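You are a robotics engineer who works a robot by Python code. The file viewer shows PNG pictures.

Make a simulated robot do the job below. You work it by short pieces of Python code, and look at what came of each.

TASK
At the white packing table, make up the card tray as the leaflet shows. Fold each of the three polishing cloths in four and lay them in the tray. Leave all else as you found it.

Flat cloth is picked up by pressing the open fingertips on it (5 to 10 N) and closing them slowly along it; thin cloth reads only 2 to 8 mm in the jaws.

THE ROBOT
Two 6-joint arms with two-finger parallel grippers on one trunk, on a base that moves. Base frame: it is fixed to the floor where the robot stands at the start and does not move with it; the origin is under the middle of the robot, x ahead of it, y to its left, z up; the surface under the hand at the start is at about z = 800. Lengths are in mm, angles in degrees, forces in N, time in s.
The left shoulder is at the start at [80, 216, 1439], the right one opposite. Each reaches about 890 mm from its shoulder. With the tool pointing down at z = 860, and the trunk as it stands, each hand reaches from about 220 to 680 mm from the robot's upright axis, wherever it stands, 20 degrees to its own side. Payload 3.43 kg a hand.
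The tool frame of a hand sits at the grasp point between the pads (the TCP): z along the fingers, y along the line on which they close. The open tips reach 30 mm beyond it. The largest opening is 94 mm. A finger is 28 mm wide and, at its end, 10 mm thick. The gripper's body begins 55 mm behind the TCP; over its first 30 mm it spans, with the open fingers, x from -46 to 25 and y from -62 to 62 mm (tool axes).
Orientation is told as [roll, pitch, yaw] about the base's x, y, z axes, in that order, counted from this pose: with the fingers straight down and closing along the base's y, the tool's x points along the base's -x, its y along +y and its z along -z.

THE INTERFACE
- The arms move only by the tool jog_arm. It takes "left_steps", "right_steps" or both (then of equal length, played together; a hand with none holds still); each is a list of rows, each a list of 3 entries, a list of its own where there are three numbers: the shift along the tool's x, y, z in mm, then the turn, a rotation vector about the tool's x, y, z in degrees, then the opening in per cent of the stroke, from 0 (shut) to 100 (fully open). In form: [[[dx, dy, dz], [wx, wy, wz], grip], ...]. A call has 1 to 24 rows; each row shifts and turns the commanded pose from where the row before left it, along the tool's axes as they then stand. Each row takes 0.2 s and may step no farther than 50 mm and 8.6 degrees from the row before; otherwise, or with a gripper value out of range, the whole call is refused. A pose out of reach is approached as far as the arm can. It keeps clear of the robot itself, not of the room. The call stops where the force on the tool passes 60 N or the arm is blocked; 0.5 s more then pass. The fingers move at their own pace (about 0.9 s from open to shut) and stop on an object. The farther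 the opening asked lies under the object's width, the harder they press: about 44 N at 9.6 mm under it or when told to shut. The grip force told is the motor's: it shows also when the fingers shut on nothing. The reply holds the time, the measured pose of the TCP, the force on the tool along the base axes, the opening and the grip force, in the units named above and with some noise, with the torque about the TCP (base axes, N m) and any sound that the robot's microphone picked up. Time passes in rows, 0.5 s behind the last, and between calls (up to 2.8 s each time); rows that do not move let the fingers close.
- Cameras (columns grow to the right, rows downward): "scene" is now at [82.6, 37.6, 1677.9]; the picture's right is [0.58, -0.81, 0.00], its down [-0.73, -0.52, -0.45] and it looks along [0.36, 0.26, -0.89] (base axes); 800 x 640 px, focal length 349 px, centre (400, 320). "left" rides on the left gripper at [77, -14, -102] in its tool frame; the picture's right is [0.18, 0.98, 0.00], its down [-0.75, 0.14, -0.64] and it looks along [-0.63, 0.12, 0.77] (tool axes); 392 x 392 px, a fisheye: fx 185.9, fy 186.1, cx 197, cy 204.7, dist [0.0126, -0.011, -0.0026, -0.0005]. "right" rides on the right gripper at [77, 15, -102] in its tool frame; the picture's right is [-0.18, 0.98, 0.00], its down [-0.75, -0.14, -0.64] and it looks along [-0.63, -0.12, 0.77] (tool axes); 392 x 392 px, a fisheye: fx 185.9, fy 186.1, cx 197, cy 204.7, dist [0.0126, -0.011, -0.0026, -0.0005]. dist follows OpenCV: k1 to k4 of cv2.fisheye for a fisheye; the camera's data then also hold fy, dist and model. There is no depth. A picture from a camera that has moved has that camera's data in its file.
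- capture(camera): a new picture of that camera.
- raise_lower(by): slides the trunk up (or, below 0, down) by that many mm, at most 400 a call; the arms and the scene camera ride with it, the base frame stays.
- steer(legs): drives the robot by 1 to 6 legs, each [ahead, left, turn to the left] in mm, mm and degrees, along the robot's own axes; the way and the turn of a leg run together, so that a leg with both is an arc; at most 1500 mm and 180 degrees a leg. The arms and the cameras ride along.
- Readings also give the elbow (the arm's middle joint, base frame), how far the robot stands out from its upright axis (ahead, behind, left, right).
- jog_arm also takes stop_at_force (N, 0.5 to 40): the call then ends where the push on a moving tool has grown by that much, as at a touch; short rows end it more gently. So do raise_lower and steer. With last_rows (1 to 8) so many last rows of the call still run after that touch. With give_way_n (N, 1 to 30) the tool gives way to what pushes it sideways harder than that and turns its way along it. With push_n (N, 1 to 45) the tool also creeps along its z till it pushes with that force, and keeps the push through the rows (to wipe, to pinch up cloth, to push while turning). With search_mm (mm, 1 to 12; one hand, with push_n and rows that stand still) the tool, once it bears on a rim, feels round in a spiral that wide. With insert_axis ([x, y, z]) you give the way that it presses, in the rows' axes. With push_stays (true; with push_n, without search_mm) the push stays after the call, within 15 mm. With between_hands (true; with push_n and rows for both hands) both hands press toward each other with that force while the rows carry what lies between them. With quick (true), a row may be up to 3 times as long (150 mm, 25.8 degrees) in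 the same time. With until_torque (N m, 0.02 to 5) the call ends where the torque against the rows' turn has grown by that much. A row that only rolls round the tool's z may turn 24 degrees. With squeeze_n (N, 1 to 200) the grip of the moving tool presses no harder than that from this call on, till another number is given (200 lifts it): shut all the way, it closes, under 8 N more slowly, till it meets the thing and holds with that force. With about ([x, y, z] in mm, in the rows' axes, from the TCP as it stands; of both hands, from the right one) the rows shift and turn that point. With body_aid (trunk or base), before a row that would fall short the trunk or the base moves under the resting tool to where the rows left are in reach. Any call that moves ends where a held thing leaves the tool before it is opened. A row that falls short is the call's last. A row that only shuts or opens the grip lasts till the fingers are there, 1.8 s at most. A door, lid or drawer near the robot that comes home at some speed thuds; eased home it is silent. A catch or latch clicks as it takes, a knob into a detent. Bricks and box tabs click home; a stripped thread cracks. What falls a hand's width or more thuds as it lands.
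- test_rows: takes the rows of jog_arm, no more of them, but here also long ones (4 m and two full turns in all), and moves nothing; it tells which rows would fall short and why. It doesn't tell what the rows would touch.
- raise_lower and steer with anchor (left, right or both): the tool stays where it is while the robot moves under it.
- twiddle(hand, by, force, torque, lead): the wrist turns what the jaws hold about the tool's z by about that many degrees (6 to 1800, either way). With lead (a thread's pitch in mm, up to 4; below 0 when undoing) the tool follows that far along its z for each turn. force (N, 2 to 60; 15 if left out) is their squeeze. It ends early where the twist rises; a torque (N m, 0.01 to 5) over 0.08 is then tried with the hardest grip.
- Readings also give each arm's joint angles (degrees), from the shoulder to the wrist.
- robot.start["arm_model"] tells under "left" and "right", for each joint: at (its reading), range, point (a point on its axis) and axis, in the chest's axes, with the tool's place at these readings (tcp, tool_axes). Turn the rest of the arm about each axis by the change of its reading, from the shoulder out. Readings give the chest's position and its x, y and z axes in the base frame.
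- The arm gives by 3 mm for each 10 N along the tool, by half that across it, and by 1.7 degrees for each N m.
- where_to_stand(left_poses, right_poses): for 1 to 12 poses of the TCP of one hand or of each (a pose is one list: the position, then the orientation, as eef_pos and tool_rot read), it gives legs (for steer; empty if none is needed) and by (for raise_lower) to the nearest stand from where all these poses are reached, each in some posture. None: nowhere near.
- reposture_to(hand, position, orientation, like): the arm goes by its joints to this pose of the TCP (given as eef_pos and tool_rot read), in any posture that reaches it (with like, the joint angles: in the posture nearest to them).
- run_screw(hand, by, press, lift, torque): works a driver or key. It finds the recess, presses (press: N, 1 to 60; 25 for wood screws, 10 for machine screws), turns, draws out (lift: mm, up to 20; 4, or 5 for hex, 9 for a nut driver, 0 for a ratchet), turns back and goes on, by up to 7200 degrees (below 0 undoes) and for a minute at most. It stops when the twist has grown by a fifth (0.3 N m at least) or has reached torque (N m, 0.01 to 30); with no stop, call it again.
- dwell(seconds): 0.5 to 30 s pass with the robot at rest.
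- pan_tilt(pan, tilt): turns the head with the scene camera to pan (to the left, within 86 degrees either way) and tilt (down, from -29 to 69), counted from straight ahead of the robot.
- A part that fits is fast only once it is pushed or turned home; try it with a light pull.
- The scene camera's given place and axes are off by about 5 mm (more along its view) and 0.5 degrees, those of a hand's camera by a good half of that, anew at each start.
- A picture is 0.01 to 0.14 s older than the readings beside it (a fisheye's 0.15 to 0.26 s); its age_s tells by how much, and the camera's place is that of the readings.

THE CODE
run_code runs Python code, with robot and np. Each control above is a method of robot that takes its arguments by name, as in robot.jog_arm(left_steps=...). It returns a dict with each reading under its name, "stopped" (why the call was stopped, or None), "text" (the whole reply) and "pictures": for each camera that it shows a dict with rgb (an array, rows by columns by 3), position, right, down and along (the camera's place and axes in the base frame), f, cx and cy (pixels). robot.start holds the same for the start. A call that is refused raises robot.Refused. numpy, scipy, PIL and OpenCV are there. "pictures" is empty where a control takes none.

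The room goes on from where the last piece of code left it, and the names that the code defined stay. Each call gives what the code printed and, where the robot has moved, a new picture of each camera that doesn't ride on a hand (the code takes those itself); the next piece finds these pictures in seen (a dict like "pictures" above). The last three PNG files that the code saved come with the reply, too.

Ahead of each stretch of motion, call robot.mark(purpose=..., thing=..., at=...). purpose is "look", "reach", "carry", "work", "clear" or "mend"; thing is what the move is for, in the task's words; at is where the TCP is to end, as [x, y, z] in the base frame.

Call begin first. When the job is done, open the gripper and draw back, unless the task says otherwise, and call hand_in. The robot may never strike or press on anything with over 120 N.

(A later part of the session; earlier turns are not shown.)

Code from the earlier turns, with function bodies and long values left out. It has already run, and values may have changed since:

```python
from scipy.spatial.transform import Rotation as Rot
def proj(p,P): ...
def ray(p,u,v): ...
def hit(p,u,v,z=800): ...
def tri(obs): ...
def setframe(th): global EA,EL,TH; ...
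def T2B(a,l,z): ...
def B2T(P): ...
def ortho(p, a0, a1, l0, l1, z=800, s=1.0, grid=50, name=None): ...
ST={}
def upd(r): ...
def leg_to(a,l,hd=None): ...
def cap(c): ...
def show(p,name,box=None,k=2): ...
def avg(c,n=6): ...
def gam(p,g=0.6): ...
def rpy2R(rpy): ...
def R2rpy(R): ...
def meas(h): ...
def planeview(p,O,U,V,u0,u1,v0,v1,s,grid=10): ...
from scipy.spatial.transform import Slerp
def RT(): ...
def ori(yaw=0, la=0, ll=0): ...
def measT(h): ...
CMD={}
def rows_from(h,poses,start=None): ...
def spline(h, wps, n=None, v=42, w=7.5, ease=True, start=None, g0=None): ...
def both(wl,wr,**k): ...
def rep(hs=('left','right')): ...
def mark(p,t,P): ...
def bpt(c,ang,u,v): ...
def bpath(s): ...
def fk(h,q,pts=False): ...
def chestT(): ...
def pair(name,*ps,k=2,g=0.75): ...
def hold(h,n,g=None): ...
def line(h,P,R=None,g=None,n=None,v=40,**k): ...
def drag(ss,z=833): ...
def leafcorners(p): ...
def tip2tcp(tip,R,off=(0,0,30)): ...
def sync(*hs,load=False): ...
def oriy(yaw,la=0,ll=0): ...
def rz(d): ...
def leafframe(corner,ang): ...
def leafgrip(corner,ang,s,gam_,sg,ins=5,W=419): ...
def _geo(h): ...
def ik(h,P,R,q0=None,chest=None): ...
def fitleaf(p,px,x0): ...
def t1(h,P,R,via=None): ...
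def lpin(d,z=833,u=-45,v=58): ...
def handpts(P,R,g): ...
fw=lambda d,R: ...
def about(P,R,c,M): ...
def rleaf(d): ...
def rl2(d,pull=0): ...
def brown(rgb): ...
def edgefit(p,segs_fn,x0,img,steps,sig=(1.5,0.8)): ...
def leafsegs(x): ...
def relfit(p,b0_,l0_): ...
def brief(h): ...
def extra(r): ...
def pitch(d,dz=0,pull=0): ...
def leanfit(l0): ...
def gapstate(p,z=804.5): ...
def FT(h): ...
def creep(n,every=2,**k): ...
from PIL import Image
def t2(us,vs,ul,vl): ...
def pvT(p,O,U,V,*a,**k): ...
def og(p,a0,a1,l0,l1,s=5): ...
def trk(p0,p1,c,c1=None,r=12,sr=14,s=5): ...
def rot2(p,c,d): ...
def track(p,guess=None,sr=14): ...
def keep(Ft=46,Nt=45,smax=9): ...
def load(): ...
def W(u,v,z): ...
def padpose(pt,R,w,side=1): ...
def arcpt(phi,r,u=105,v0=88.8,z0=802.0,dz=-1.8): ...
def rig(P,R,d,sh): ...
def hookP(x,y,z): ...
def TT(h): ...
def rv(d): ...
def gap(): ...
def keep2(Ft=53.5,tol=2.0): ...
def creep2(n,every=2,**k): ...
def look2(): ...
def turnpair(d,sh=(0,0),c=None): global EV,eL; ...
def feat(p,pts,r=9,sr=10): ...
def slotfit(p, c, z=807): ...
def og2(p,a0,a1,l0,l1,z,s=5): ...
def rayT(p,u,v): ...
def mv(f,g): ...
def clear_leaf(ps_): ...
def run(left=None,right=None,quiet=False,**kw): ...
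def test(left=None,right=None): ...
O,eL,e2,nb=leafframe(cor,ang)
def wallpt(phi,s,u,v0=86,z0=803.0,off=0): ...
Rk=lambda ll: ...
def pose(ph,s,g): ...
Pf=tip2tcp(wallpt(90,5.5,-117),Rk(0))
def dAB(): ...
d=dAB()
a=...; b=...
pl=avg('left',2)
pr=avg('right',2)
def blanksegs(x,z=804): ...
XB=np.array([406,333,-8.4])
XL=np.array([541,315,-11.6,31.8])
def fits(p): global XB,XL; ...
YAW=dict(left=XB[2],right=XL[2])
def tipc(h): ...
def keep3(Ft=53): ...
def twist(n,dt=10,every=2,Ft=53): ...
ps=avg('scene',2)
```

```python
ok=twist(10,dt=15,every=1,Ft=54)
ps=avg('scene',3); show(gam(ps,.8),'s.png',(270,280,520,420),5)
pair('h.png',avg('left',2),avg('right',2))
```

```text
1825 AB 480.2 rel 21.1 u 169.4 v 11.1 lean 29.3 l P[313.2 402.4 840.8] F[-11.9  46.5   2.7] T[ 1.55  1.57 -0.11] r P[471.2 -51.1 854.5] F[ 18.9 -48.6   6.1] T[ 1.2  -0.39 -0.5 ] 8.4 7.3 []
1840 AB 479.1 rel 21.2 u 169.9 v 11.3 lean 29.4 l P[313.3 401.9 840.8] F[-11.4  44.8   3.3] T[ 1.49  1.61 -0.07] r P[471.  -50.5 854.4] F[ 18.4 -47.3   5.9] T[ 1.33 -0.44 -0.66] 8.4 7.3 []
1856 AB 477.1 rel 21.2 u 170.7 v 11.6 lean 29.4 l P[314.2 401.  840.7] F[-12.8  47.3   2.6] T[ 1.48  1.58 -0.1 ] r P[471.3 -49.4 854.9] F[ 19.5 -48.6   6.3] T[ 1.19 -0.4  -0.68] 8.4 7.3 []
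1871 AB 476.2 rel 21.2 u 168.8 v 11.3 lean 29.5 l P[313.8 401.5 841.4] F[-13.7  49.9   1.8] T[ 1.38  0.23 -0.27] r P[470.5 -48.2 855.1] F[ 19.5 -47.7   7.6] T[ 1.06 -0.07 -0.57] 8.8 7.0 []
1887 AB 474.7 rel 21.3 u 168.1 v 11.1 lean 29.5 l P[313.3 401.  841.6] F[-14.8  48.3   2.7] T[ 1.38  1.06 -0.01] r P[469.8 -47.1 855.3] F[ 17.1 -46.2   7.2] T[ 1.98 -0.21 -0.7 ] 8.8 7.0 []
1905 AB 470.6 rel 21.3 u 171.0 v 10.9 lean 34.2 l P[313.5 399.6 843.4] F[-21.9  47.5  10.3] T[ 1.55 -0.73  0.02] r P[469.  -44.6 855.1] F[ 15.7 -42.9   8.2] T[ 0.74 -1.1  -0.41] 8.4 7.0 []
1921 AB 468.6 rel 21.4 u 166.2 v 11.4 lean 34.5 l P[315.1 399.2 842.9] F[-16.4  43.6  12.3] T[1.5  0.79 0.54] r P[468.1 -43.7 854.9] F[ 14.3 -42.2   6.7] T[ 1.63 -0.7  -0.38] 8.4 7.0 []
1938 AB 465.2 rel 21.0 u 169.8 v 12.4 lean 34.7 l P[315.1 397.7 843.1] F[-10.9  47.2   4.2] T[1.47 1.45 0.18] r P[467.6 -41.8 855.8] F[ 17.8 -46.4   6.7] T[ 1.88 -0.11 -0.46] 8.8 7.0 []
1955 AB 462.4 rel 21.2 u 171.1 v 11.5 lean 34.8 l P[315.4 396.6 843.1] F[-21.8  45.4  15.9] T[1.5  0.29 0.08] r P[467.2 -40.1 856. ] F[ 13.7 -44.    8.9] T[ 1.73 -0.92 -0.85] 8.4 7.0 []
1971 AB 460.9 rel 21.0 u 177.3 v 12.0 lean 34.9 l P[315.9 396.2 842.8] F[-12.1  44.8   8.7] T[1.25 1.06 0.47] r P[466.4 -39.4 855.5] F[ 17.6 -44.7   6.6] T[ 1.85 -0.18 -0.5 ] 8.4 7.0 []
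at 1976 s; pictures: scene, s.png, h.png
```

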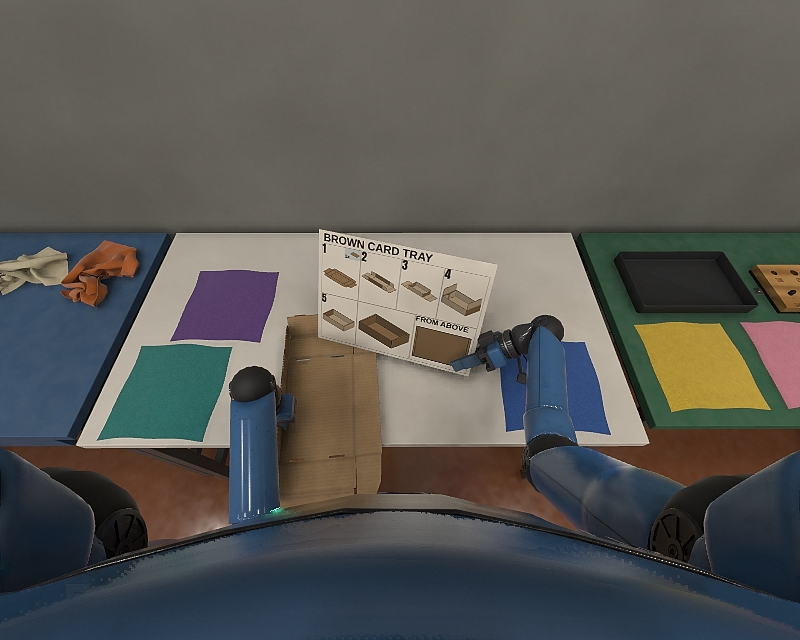

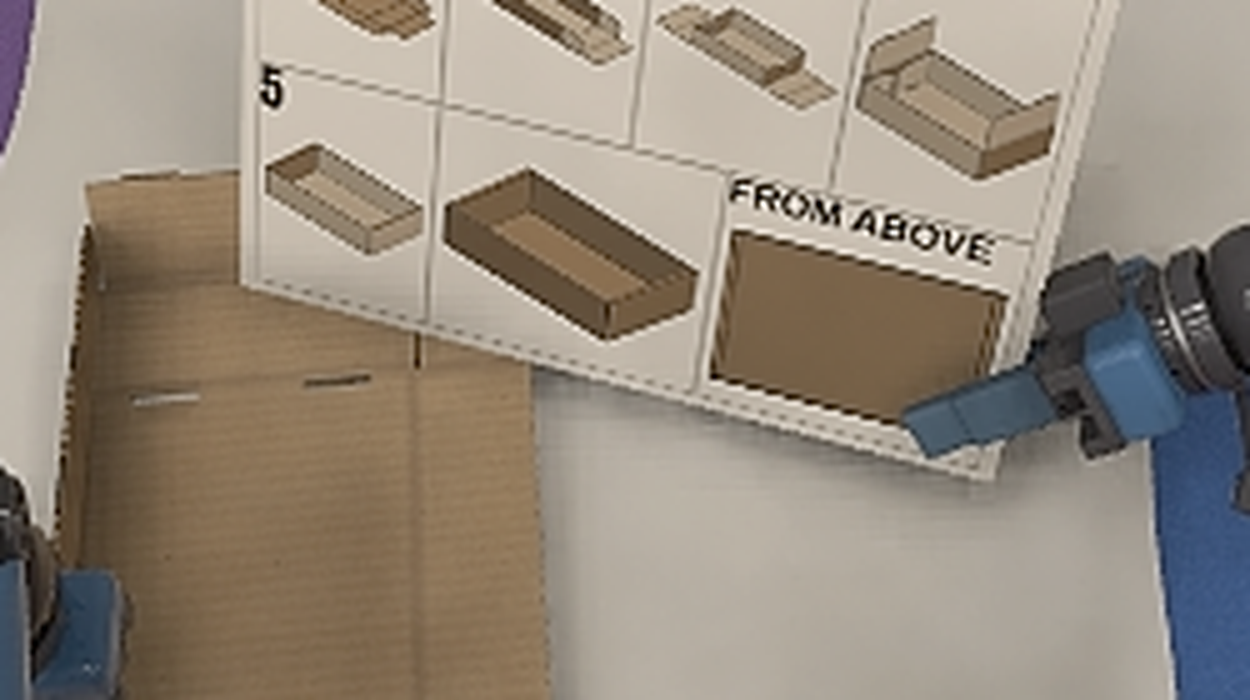

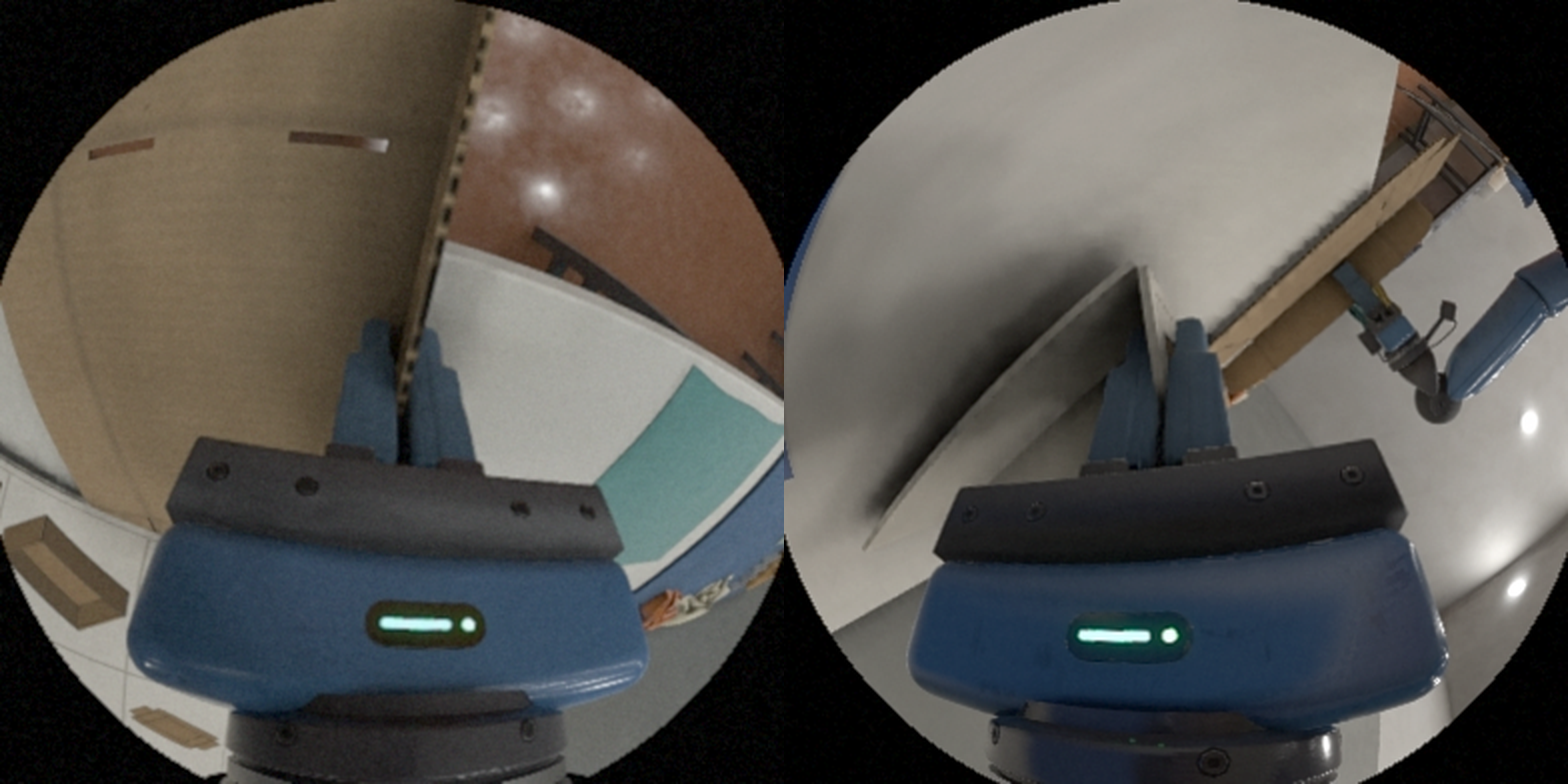

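```python
A=ortho(gam(ps,.8),440,640,140,440,z=806,s=3.4,grid=20)
d=dAB(); mark('mend','leaflet (ease the twist)',measT('right')[0])
PL,RL_=measT('left'); PR,RR_=measT('right')
a,b=both([(PL-d*1.5+[0,0,0.5],oriy(XB[2],0,0),0)],[(PR+d*3+[0,0,-3],RR_,0)],v=5)
r=run(a,b)
for i in range(3):
    q=fits(cap('scene')); print(ST['time_s'],np.round(q,1),XB.round(1),XL.round(1),brief('left'),brief('right'))
    if i<2: r=upd(robot.dwell(seconds=15)); print(extra(r))
ps=avg('scene',3)
B=ortho(gam(ps,.8),440,640,140,440,z=806,s=3.4,grid=20)
I=Image.new('RGB',(A.width,A.height*2)); I.paste(A,(0,0)); I.paste(B,(0,A.height)); I.save('o.png')
```

```text
left P [312.9 398.3 844.6] cmd-meas [ 2.5 -0.6 -1.3] z [ 0.01  0.   -1.  ] F [ 2.1  6.3 -1.8] w 6.3 gf 43.3 J [14.1, -16.7, 0.0, 114.4, -0.1, -97.1, -8.4]
right P [467.7 -43.8 853.9] cmd-meas [-0.3  1.6 -1.4] z [-0.09  0.83 -0.56] F [ 3.1 -7.5 -0.1] w 7.0 gf 43.7 J [15.9, 14.7, 0.0, 65.1, 52.1, -102.0, -72.9]
1978.5 [ 21.  171.8  10.7] [387.4 320.2   5.5] [557.4 347.2 -15.5  36. ] l P[312.9 398.3 844.6] F[ 2.1  6.3 -1.8] T[-0.05  0.25  0.06] r P[467.7 -43.8 853.9] F[ 3.1 -7.5 -0.1] T[1.59 0.8  0.26]
[]
1994.6 [ 18.9 166.5   8.8] [386.4 322.8   4.4] [551.7 344.4 -14.5  37.2] l P[312.1 400.8 843.9] F[-1.4 16.2 -0.3] T[ 0.17  0.78 -0.12] r P[469.2 -47.4 855.4] F[  5.6 -17.6   2.3] T[2.02 0.8  0.29]
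[]
2010.8 [ 18.8 165.7   8.7] [385.2 322.4   4.7] [549.5 344.7 -14.1  37.3] l P[312.1 400.8 843.7] F[-2.  16.1 -0.2] T[ 0.19  0.37 -0.25] r P[469.1 -47.2 855.4] F[  2.7 -13.6   1.2] T[ 0.7  -0.08  0.33]
at 2014 s; pictures: scene, o.png
```

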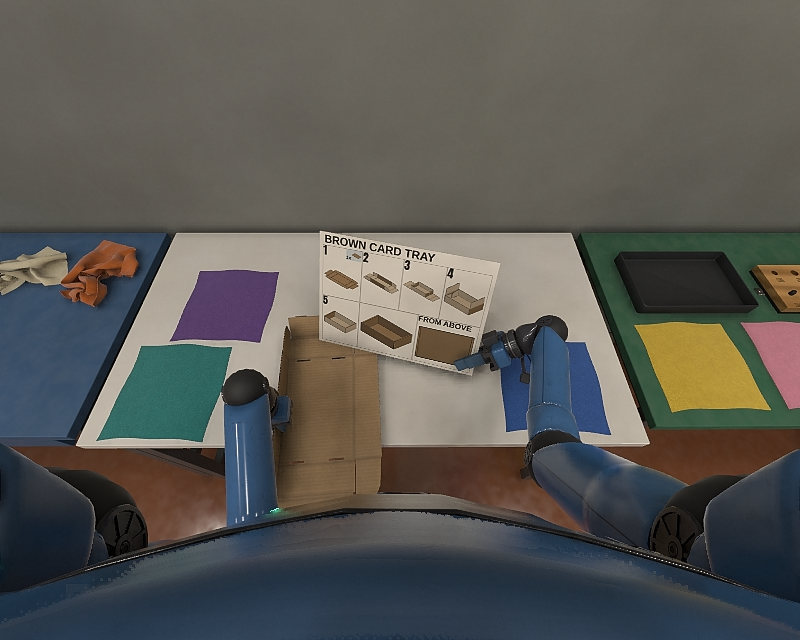

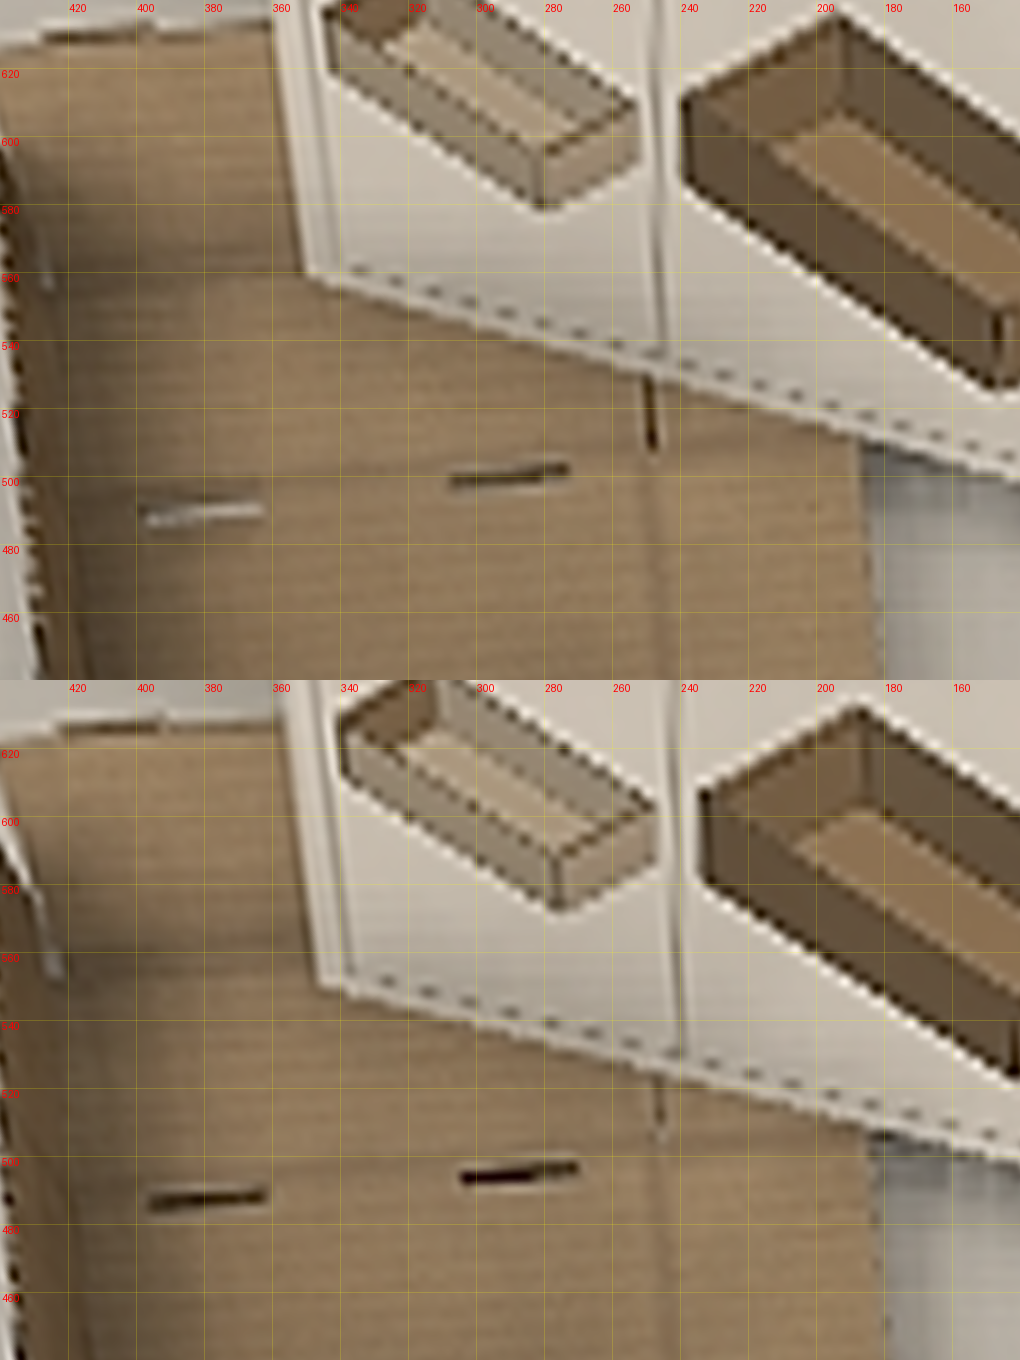

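```python
print(measT('right')[1].round(2),CMD['right'][1].round(2))
sh=np.array([40,0,0.])
mark('mend','card blank and leaflet (move them clear of the trunk)',CMD['right'][0]+sh)
a,b=both([(CMD['left'][0]+sh,CMD['left'][1],0)],[(CMD['right'][0]+sh,CMD['right'][1],0)],v=12)
r=run(a,b)
BA=4.8; BC=np.array([491.5+40,333.5])-127*rz(BA)[:2,0]
Pl=CMD['left'][0]; Pf=tip2tcp(wallpt(90,22,117),Rk(0))
mark('mend','card tray (hold the left long wall at its far end)',Pf)
PR,RR_=measT('right')
wl=[(measT('left')[0]+[2,2,1],Rk(0),85),(Pf+[-95,-5,-3],Rk(0),85),(Pf+[0,3,0],Rk(0),85)]
a=[(wl[0][0],Rk(0),85)]*2+spline('left',wl[1:],start=(wl[0][0],Rk(0)),g0=85,v=40)
b=spline('right',[(PR+[0,0,-3],RR_,0)],n=len(a))
r=run(a,b)
pl=cap('left'); ps=cap('scene'); print(np.round(fits(ps),1),XB.round(1),XL.round(1))
ortho(gam(pl,.7),460,660,220,500,z=805,s=4,grid=10,name='l.png'); print(B2T(pl['position']))
```

```text
[[-0.56 -0.82 -0.09]
 [-0.51  0.25  0.83]
 [-0.66  0.51 -0.56]] [[-0.57 -0.82 -0.09]
 [-0.52  0.27  0.81]
 [-0.64  0.51 -0.58]]
left P [351.7 400.7 844.2] cmd-meas [ 3.7 -3.1 -0.9] z [-0.01  0.02 -1.  ] F [-2.4 15.7 -1.1] w 6.3 gf 44.0 J [12.1, -10.1, 0.0, 108.7, -0.9, -98.9, -7.3]
right P [508.5 -46.9 855.6] cmd-meas [-1.1  4.7 -3.1] z [-0.09  0.83 -0.56] F [  5.8 -15.9   0.9] w 7.0 gf 44.7 J [14.8, 23.0, 0.0, 53.1, 51.6, -99.0, -75.9]
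left P [513.3 420.  856.9] cmd-meas [ 1.1  1.3 -1.9] z [-0.  0. -1.] F [1.9 0.9 1.9] w 79.4 gf 0.0 J [10.5, 15.8, 0.0, 80.7, -0.2, -96.6, -6.1]
right P [508.9 -47.5 853.5] cmd-meas [-0.4  0.6 -0.9] z [-0.09  0.83 -0.55] F [ 0.8 -0.4  0.8] w 7.0 gf 43.9 J [15.1, 23.6, 0.0, 51.3, 52.2, -98.8, -76.8]
[ 17.  128.7  16.8] [435.3 325.4   4. ] [562.5 351.1 -13.   34.1]
[437.38316309 399.99018568 959.3       ]
at 2019 s; pictures: scene, l.png
```

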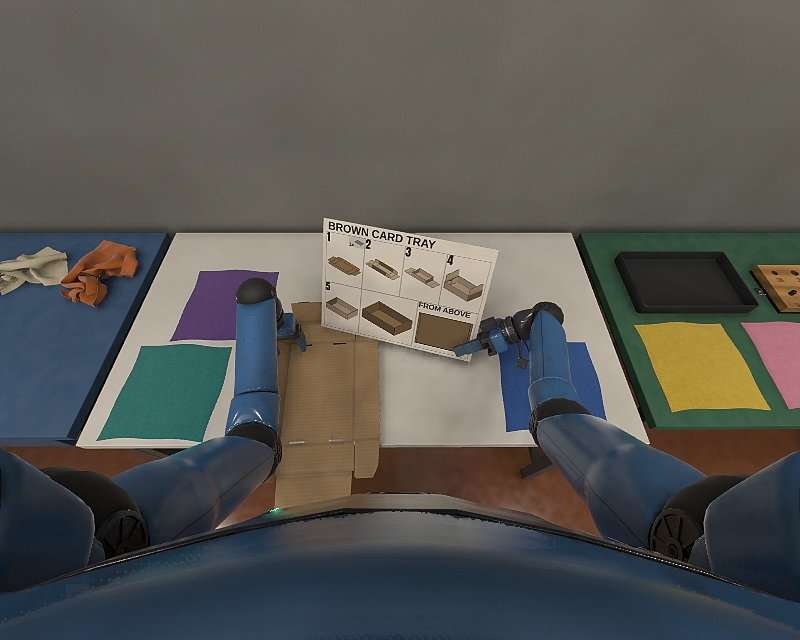

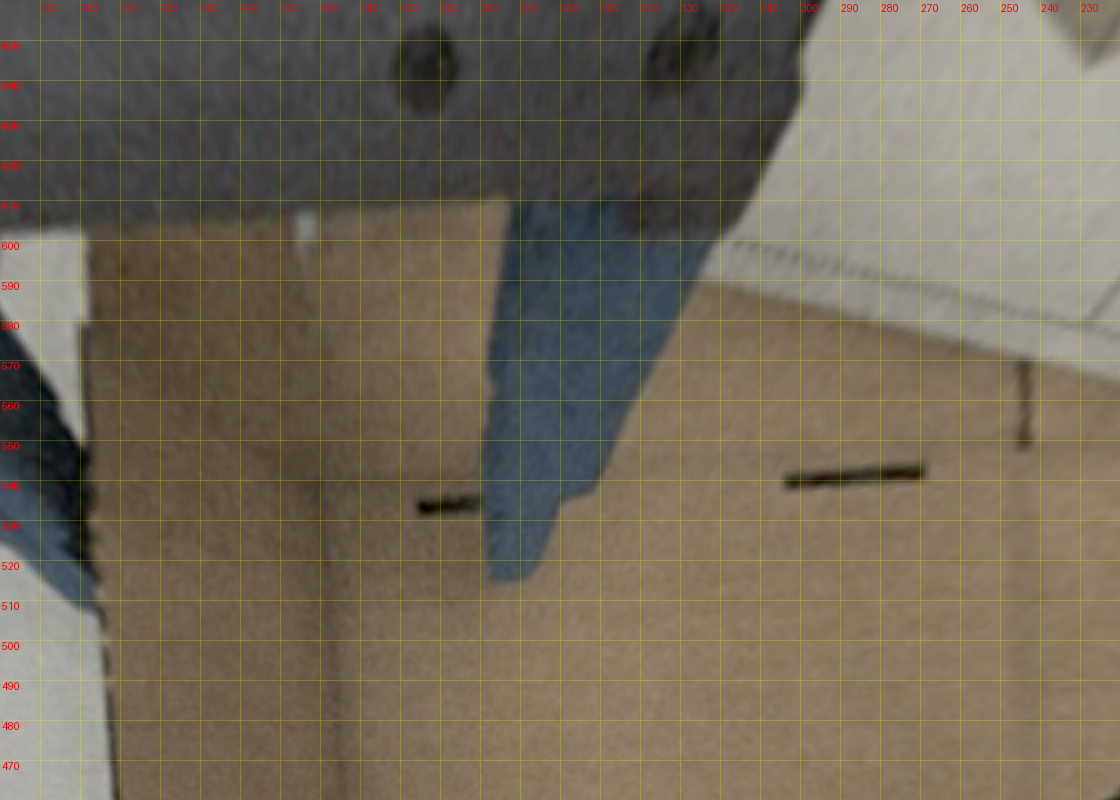

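```python
BA=4.3; BC=np.array([535,334.1])-127*rz(BA)[:2,0]
Pf=tip2tcp(wallpt(90,5,118,z0=808.5),Rk(0))
r=run(line('left',Pf,Rk(0),85,n=3)+[(Pf,Rk(0),0)]*5)
d=dAB(); eLc=rz(-13.5)[:,1]
mark('mend','leaflet (pull it off the blank, lengthwise)',CMD['right'][0]+d*60)
for k,(sl,sr) in enumerate(((8,12),(5,9))):
    a,b=both([(CMD['left'][0]-d*sl,rv([1.2,0,2.5])@CMD['left'][1],0)],[(CMD['right'][0]+d*sr,rz(-1.5)@CMD['right'][1],0)],v=3.5)
    r=run(a+[a[-1]],b+[b[-1]],quiet=True); print(brief('left'),brief('right'),ST['left_grip_width'],ST['right_grip_width'])
def keep4(Ft=52,tol=2.5):
    d=dAB(); f=max(np.linalg.norm(FT('right')),np.linalg.norm(FT('left'))); e=Ft-f
    if abs(e)<tol: return None
    return run(None,line('right',CMD['right'][0]+d*np.clip(e*0.8,-4,8),n=4),quiet=True)
keep4(); print(brief('left'),brief('right'))
plA=avg('left',3); tA=ST['time_s']
for i in range(6):
    r=keep4()
    if r and r['stopped']: break
    r=upd(robot.dwell(seconds=15)); print(f"{ST['time_s']:.0f}",brief('left'),brief('right'),ST['left_grip_width'],ST['right_grip_width'],extra(r))
    if r['stopped'] or np.linalg.norm(FT('right')[:2])<25 or ST['left_grip_width']>14: break
plB=avg('left',3); print(tA,ST['time_s'])
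A=ortho(gam(plA,.7),520,620,220,430,z=809,s=6,grid=10); B=ortho(gam(plB,.7),520,620,220,430,z=809,s=6,grid=10)
I=Image.new('RGB',(A.width,A.height*2)); I.paste(A,(0,0)); I.paste(B,(0,A.height)); I.save('l.png')
```

```text
left P [517.5 418.2 846. ] cmd-meas [ 2.1  1.  -2.5] z [ 0. -0. -1.] F [ 1.6 -0.5  3.4] w 6.3 gf 44.0 J [10.3, 16.5, 0.0, 77.8, 0.1, -94.3, -6.8]
l P[517.1 418.3 846.5] F[ -0.2 -20.6   5.5] T[-1.37  0.18 -0.83] r P[507.  -50.3 851.2] F[ 2.2 22.4 -3.1] T[-0.02 -0.13  0.51] 7.3 7.0
l P[517.4 418.2 847.1] F[  0.8 -35.4   7.4] T[-2.24  0.13 -1.19] r P[505.6 -52.8 849.8] F[ 2.6 38.8 -4.1] T[-0.17 -0.15  0.97] 9.1 7.3
l P[517.3 416.1 846.7] F[ -0.5 -42.2   5.2] T[-2.31 -0.33 -1.02] r P[504.6 -58.2 848.8] F[ 3.1 44.8 -5.2] T[0.27 0.31 0.95]
2048 l P[517.4 419.2 846.5] F[  0.6 -32.6   5.1] T[-1.89 -0.   -1.07] r P[505.7 -68.2 849.7] F[ 2.1 34.2 -3.8] T[ 0.23 -0.16  0.63] 9.4 7.3 []
2065 l P[517.4 418.4 845.9] F[ -0.4 -35.4   4.2] T[-1.67 -0.21 -1.11] r P[505.1 -75.4 849. ] F[ 2.2 37.1 -5.4] T[-0.09  0.2   0.36] 9.4 7.0 []
2082 l P[517.2 417.8 846.2] F[  1.5 -36.2   6.2] T[-2.13  0.49 -1.2 ] r P[504.9 -82.6 848.2] F[ 3.2 38.7 -6.3] T[-0.37  0.12  0.43] 9.4 6.6 []
2099 l P[517.4 419.2 846.3] F[  0.6 -32.    4.9] T[-1.89  0.03 -0.92] r P[504.8 -92.  850.4] F[ 2.  32.6 -2.6] T[ 0.56 -0.34  0.63] 9.4 3.1 []
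2116 l P[517.2 418.  846.2] F[ -0.1 -37.1   5.7] T[-1.95 -0.01 -1.25] r P[504.2 -98.5 849.8] F[ 2.2 38.2 -5.3] T[ 0.51 -0.4   0.54] 9.8 3.1 []
2132 l P[517.5 431.  846.6] F[1.  1.7 5.7] T[-0.2  -0.12 -0.28] r P[ 506.1 -121.6  853.5] F[ 1.  -0.9 -0.9] T[0.1  0.17 0.13] 6.3 0.0 []
2030.1 2132.4
at 2134 s; pictures: scene, l.png
```

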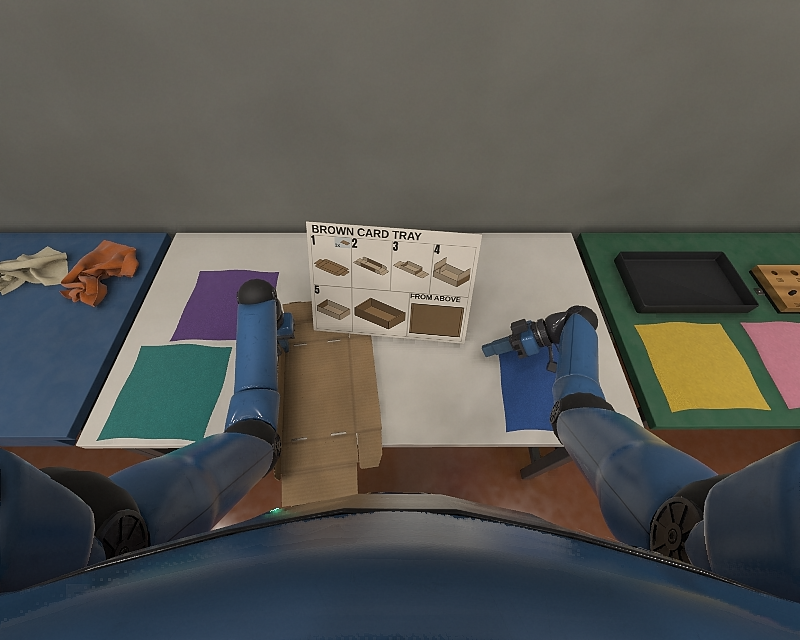

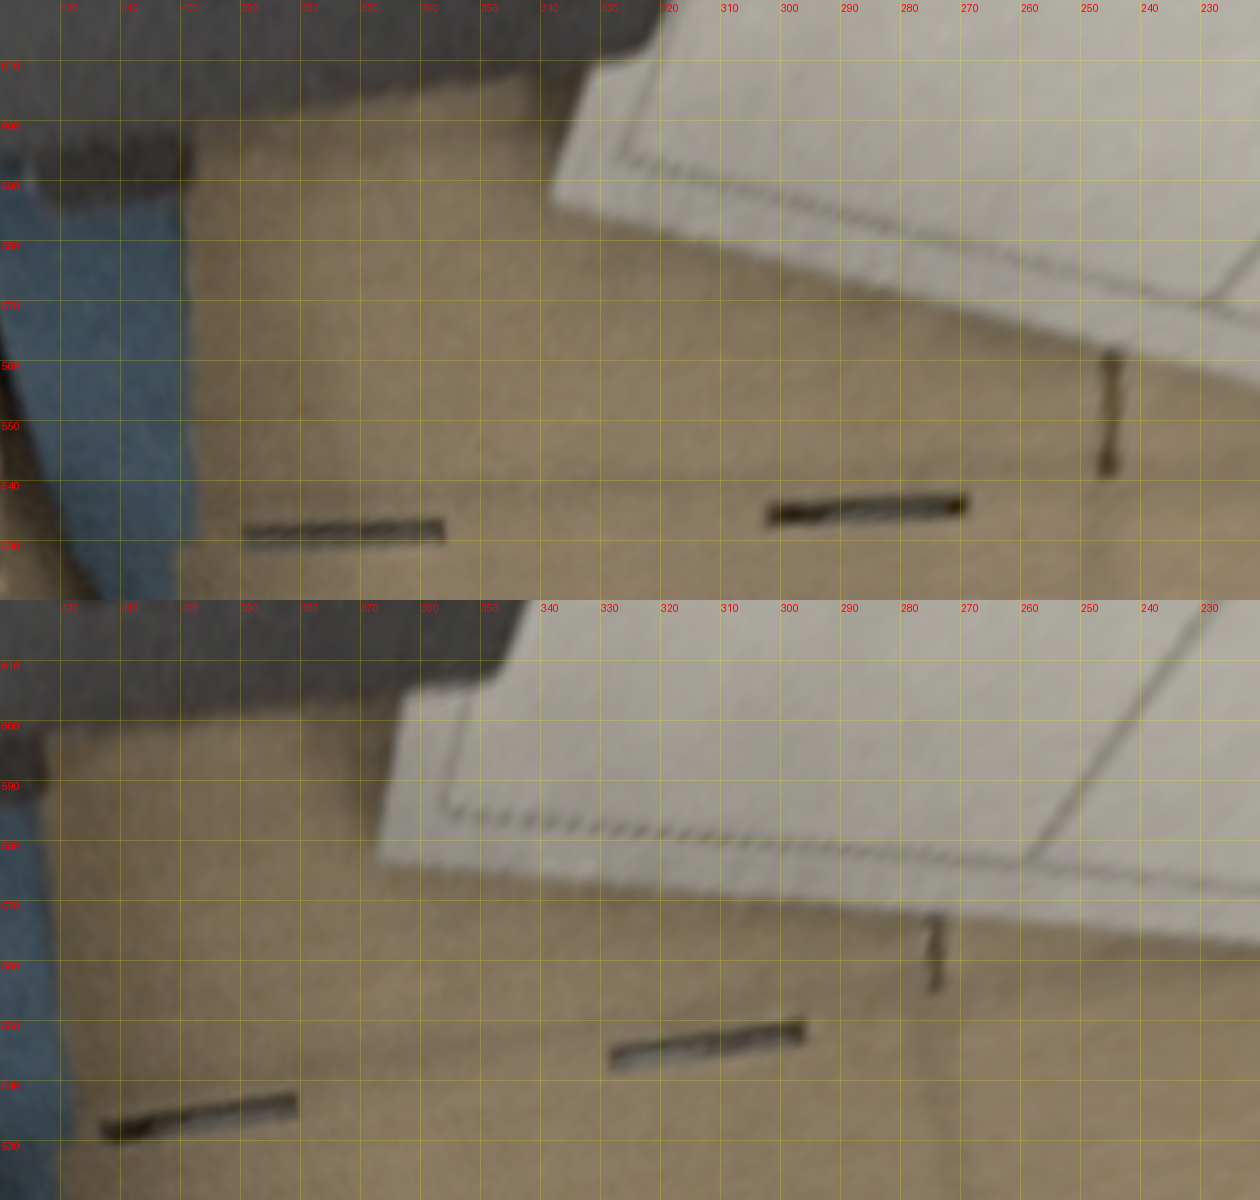

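```python
sync()
BA=8.3; cam=np.array([440.,411.]); cam=B2T(plB['position'])[:2]; sc_=cam+(np.array([539.9,354.6])-cam)*1.04; BC=sc_-127*rz(BA)[:2,0]
cor=np.array([*(cam+(np.array([576.5,367])-cam)*1.04),806]); ang=-5.5; print(BC,cor)
O,eL,e2,nb=leafframe(cor,ang); nh=rz(ang)[:,0]; RH=oriy(ang-9,10,0)
Pl=tip2tcp(wallpt(80,4,118,z0=803),Rk(-10))
Pm,Rm=measT('left'); t=Pm+30*Rm[:,2]; e=t[:2]-BC; print('tip u,v,z',e@rz(BA)[:2,0],e@rz(BA)[:2,1],t[2])
mark('mend','leaflet (hook its left edge)',hookP(1,15,815))
a=[(Pm+[0,0,0.5],Rm,17)]*2+line('left',Pl,Rk(-10),17,n=4,start=(Pm+[0,0,0.5],Rm))+[(Pl,Rk(-10),0)]*4
Rh=Slerp([0,1],Rot.from_matrix([CMD['right'][1],RH]))
b=spline('right',[(np.array([470,-95,880]),Rh(0.25).as_matrix(),60),(np.array([440,40,900]),Rh(0.9).as_matrix(),100),(np.array([450,100,890]),RH,100)],n=len(a)+2)
a+=[a[-1]]*2
assert test(a,b)
r=run(a,b)
r=upd(robot.steer(legs=[leg_to(-10,285)],anchor='left')); print(r['stopped'],extra(r)); sync('right'); rep()
pl=avg('left',2); pr=cap('right')
A=ortho(gam(pl,.7),520,620,220,460,z=804,s=5,grid=10); B=ortho(gam(pr,.7),520,620,220,460,z=804,s=5,grid=10)
I=Image.new('RGB',(A.width,A.height*2)); I.paste(A,(0,0)); I.paste(B,(0,A.height)); I.save('l.png')
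```

```text
[418.07071856 334.38749737] [581.80449377 365.6167349  806.        ]
tip u,v,z 112.45613735732435 82.44442680785572 816.6245790478529
left P [522.2 442.5 839.6] cmd-meas [-0.7 -0.2 -3.1] z [ 0.03 -0.18 -0.98] F [3.4 2.3 6.2] w 6.3 gf 44.2 J [17.6, 19.0, 0.0, 72.3, 10.3, -92.8, -8.9]
right P [448.5  99.6 889.7] cmd-meas [1.5 0.4 0.3] z [ 0.17 -0.04 -0.98] F [ 0.2 -1.8 -1.8] w 93.8 gf 0.1 J [-30.5, 7.6, 0.0, 97.0, -7.3, -97.4, 43.8]
None []
left P [524.2 440.  839.7] cmd-meas [-2.6  2.4 -3.2] z [ 0.03 -0.17 -0.98] F [0.6 2.5 5.2] w 6.3 gf 44.3 J [-2.6, 14.4, 0.0, 78.9, 10.0, -91.1, 11.7]
right P [452.9 260.  890.6] cmd-meas [0. 0. 0.] z [ 0.17 -0.05 -0.98] F [ 0.5 -0.6 -0.7] w 93.8 gf 0.0 J [-30.4, 7.8, 0.0, 97.0, -7.1, -97.5, 43.4]
at 2144 s; pictures: scene, l.png
```

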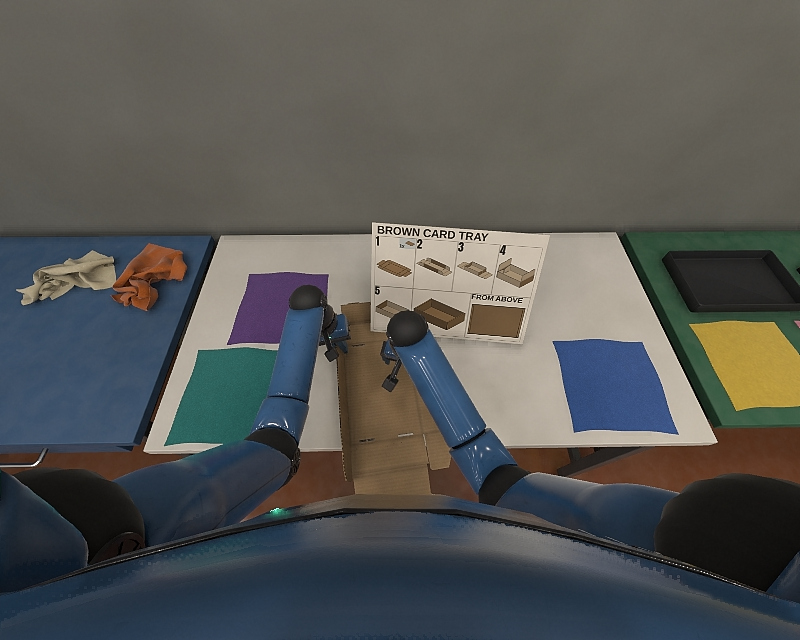

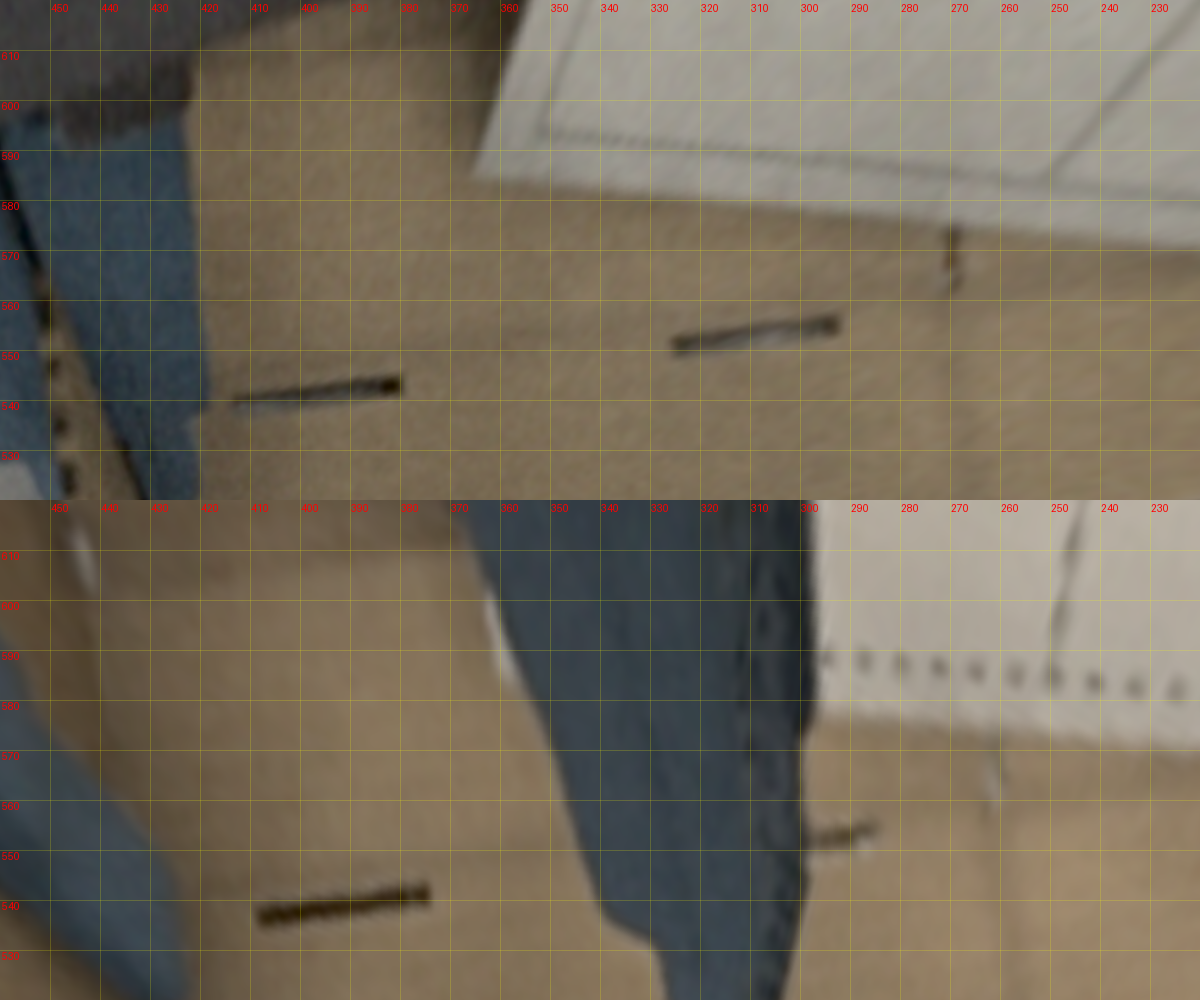

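```python
cor=np.array([583.5,362,806]); ang=-5.8; O,eL,e2,nb=leafframe(cor,ang); nh=rz(ang)[:,0]; RH=oriy(ang-9,10,0)
b=spline('right',[(hookP(5,-55,832),RH,100),(hookP(8,-8,817),RH,100),(hookP(8,15,815),RH,100),(hookP(3,16,815),RH,100)],v=26)
assert test(None,b)
r=run(None,b); print(brief('left'))
sync('left'); EV=rz(3)[:,1]
mark('mend','leaflet (push it off the blank, lengthwise)',hookP(-160,16,815))
for k,(sl,sr) in enumerate(((6,11),(5,6.5),(4,5))):
    a,b=both([(CMD['left'][0]+EV*sl+[0,0,-1.3],rv([1.1,0,1.1])@CMD['left'][1],0)],[(CMD['right'][0]-eL*sr,rv([-0.5,0,-1.1])@CMD['right'][1],100)],v=3)
    r=run(a+[a[-1]],b+[b[-1]],quiet=True); print(brief('left'),brief('right'),ST['left_grip_width'])
    if r['stopped'] or ST['left_grip_width']>13: break
keep2(Ft=50)
prA=avg('right',3); tA=ST['time_s']
ok=creep2(4,every=1,Ft=51)
prB=avg('right',3); print(tA,ST['time_s'])
A=ortho(gam(prA,.7),530,610,240,440,z=805,s=7,grid=10); B=ortho(gam(prB,.7),530,610,240,440,z=805,s=7,grid=10)
I=Image.new('RGB',(A.width,A.height+B.height)); I.paste(A,(0,0)); I.paste(B,(0,A.height)); I.save('l.png')
pair('h.png',cap('left'),prB,k=1.5)
```

```text
right P [569.3 322.7 840.7] cmd-meas [0.  0.1 0.4] z [ 0.17 -0.04 -0.98] F [ 1.  -1.1 -1.2] w 93.8 gf 0.0 J [-30.0, 31.7, 0.0, 52.3, -7.2, -76.9, 45.6]
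l P[524.3 439.9 839.7] F[1.7 2.5 3.5] T[-0.42 -0.15 -0.07]
l P[525.2 440.2 839.6] F[  0.9 -13.5   5.7] T[-0.92 -0.14 -1.06] r P[568.  318.2 840.9] F[ 2.1 14.6 -6.3] T[0.2  0.4  0.37] 6.6
l P[525.8 441.4 839.3] F[  7.1 -25.    5. ] T[-1.41  0.65 -1.39] r P[566.4 315.9 841.2] F[-4.8 25.9 -2.7] T[0.56 0.29 0.98] 8.0
l P[526.9 441.8 839.5] F[  8.5 -35.9   7.2] T[-1.72  0.38 -1.38] r P[565.1 314.6 841.9] F[-5.5 36.1 -4.8] T[0.42 0.41 0.84] 9.4
2188 gap 132.3 l P[527.6 438.8 838.6] F[ 13.1 -46.4   2.3] T[-2.06 -0.45 -1.12] r P[562.9 308.2 844.1] F[-9.8 46.1  1.4] T[0.35 0.65 0.5 ] 10.8 []
2219 gap 133.3 l P[528.2 437.9 838.7] F[ 13.7 -50.    2.6] T[-2.   -0.21 -1.42] r P[562.6 306.3 844.9] F[-10.9  51.2  -0.5] T[0.3  0.6  0.64] 11.2 []
2249 gap 133.4 l P[528.3 438.1 838.6] F[ 12.7 -50.8   2.5] T[-1.64 -0.61 -1.2 ] r P[562.3 306.2 845.1] F[-12.3  48.9   3.2] T[0.57 0.55 0.68] 11.2 []
2280 gap 133.7 l P[528.4 438.3 838.6] F[ 14.3 -48.6   0.6] T[-1.84 -0.72 -1.23] r P[562.2 306.2 845.3] F[-14.2  48.6   5.5] T[0.51 0.49 0.57] 10.8 []
2154.4 2279.7
at 2283 s; pictures: scene, l.png, h.png
```

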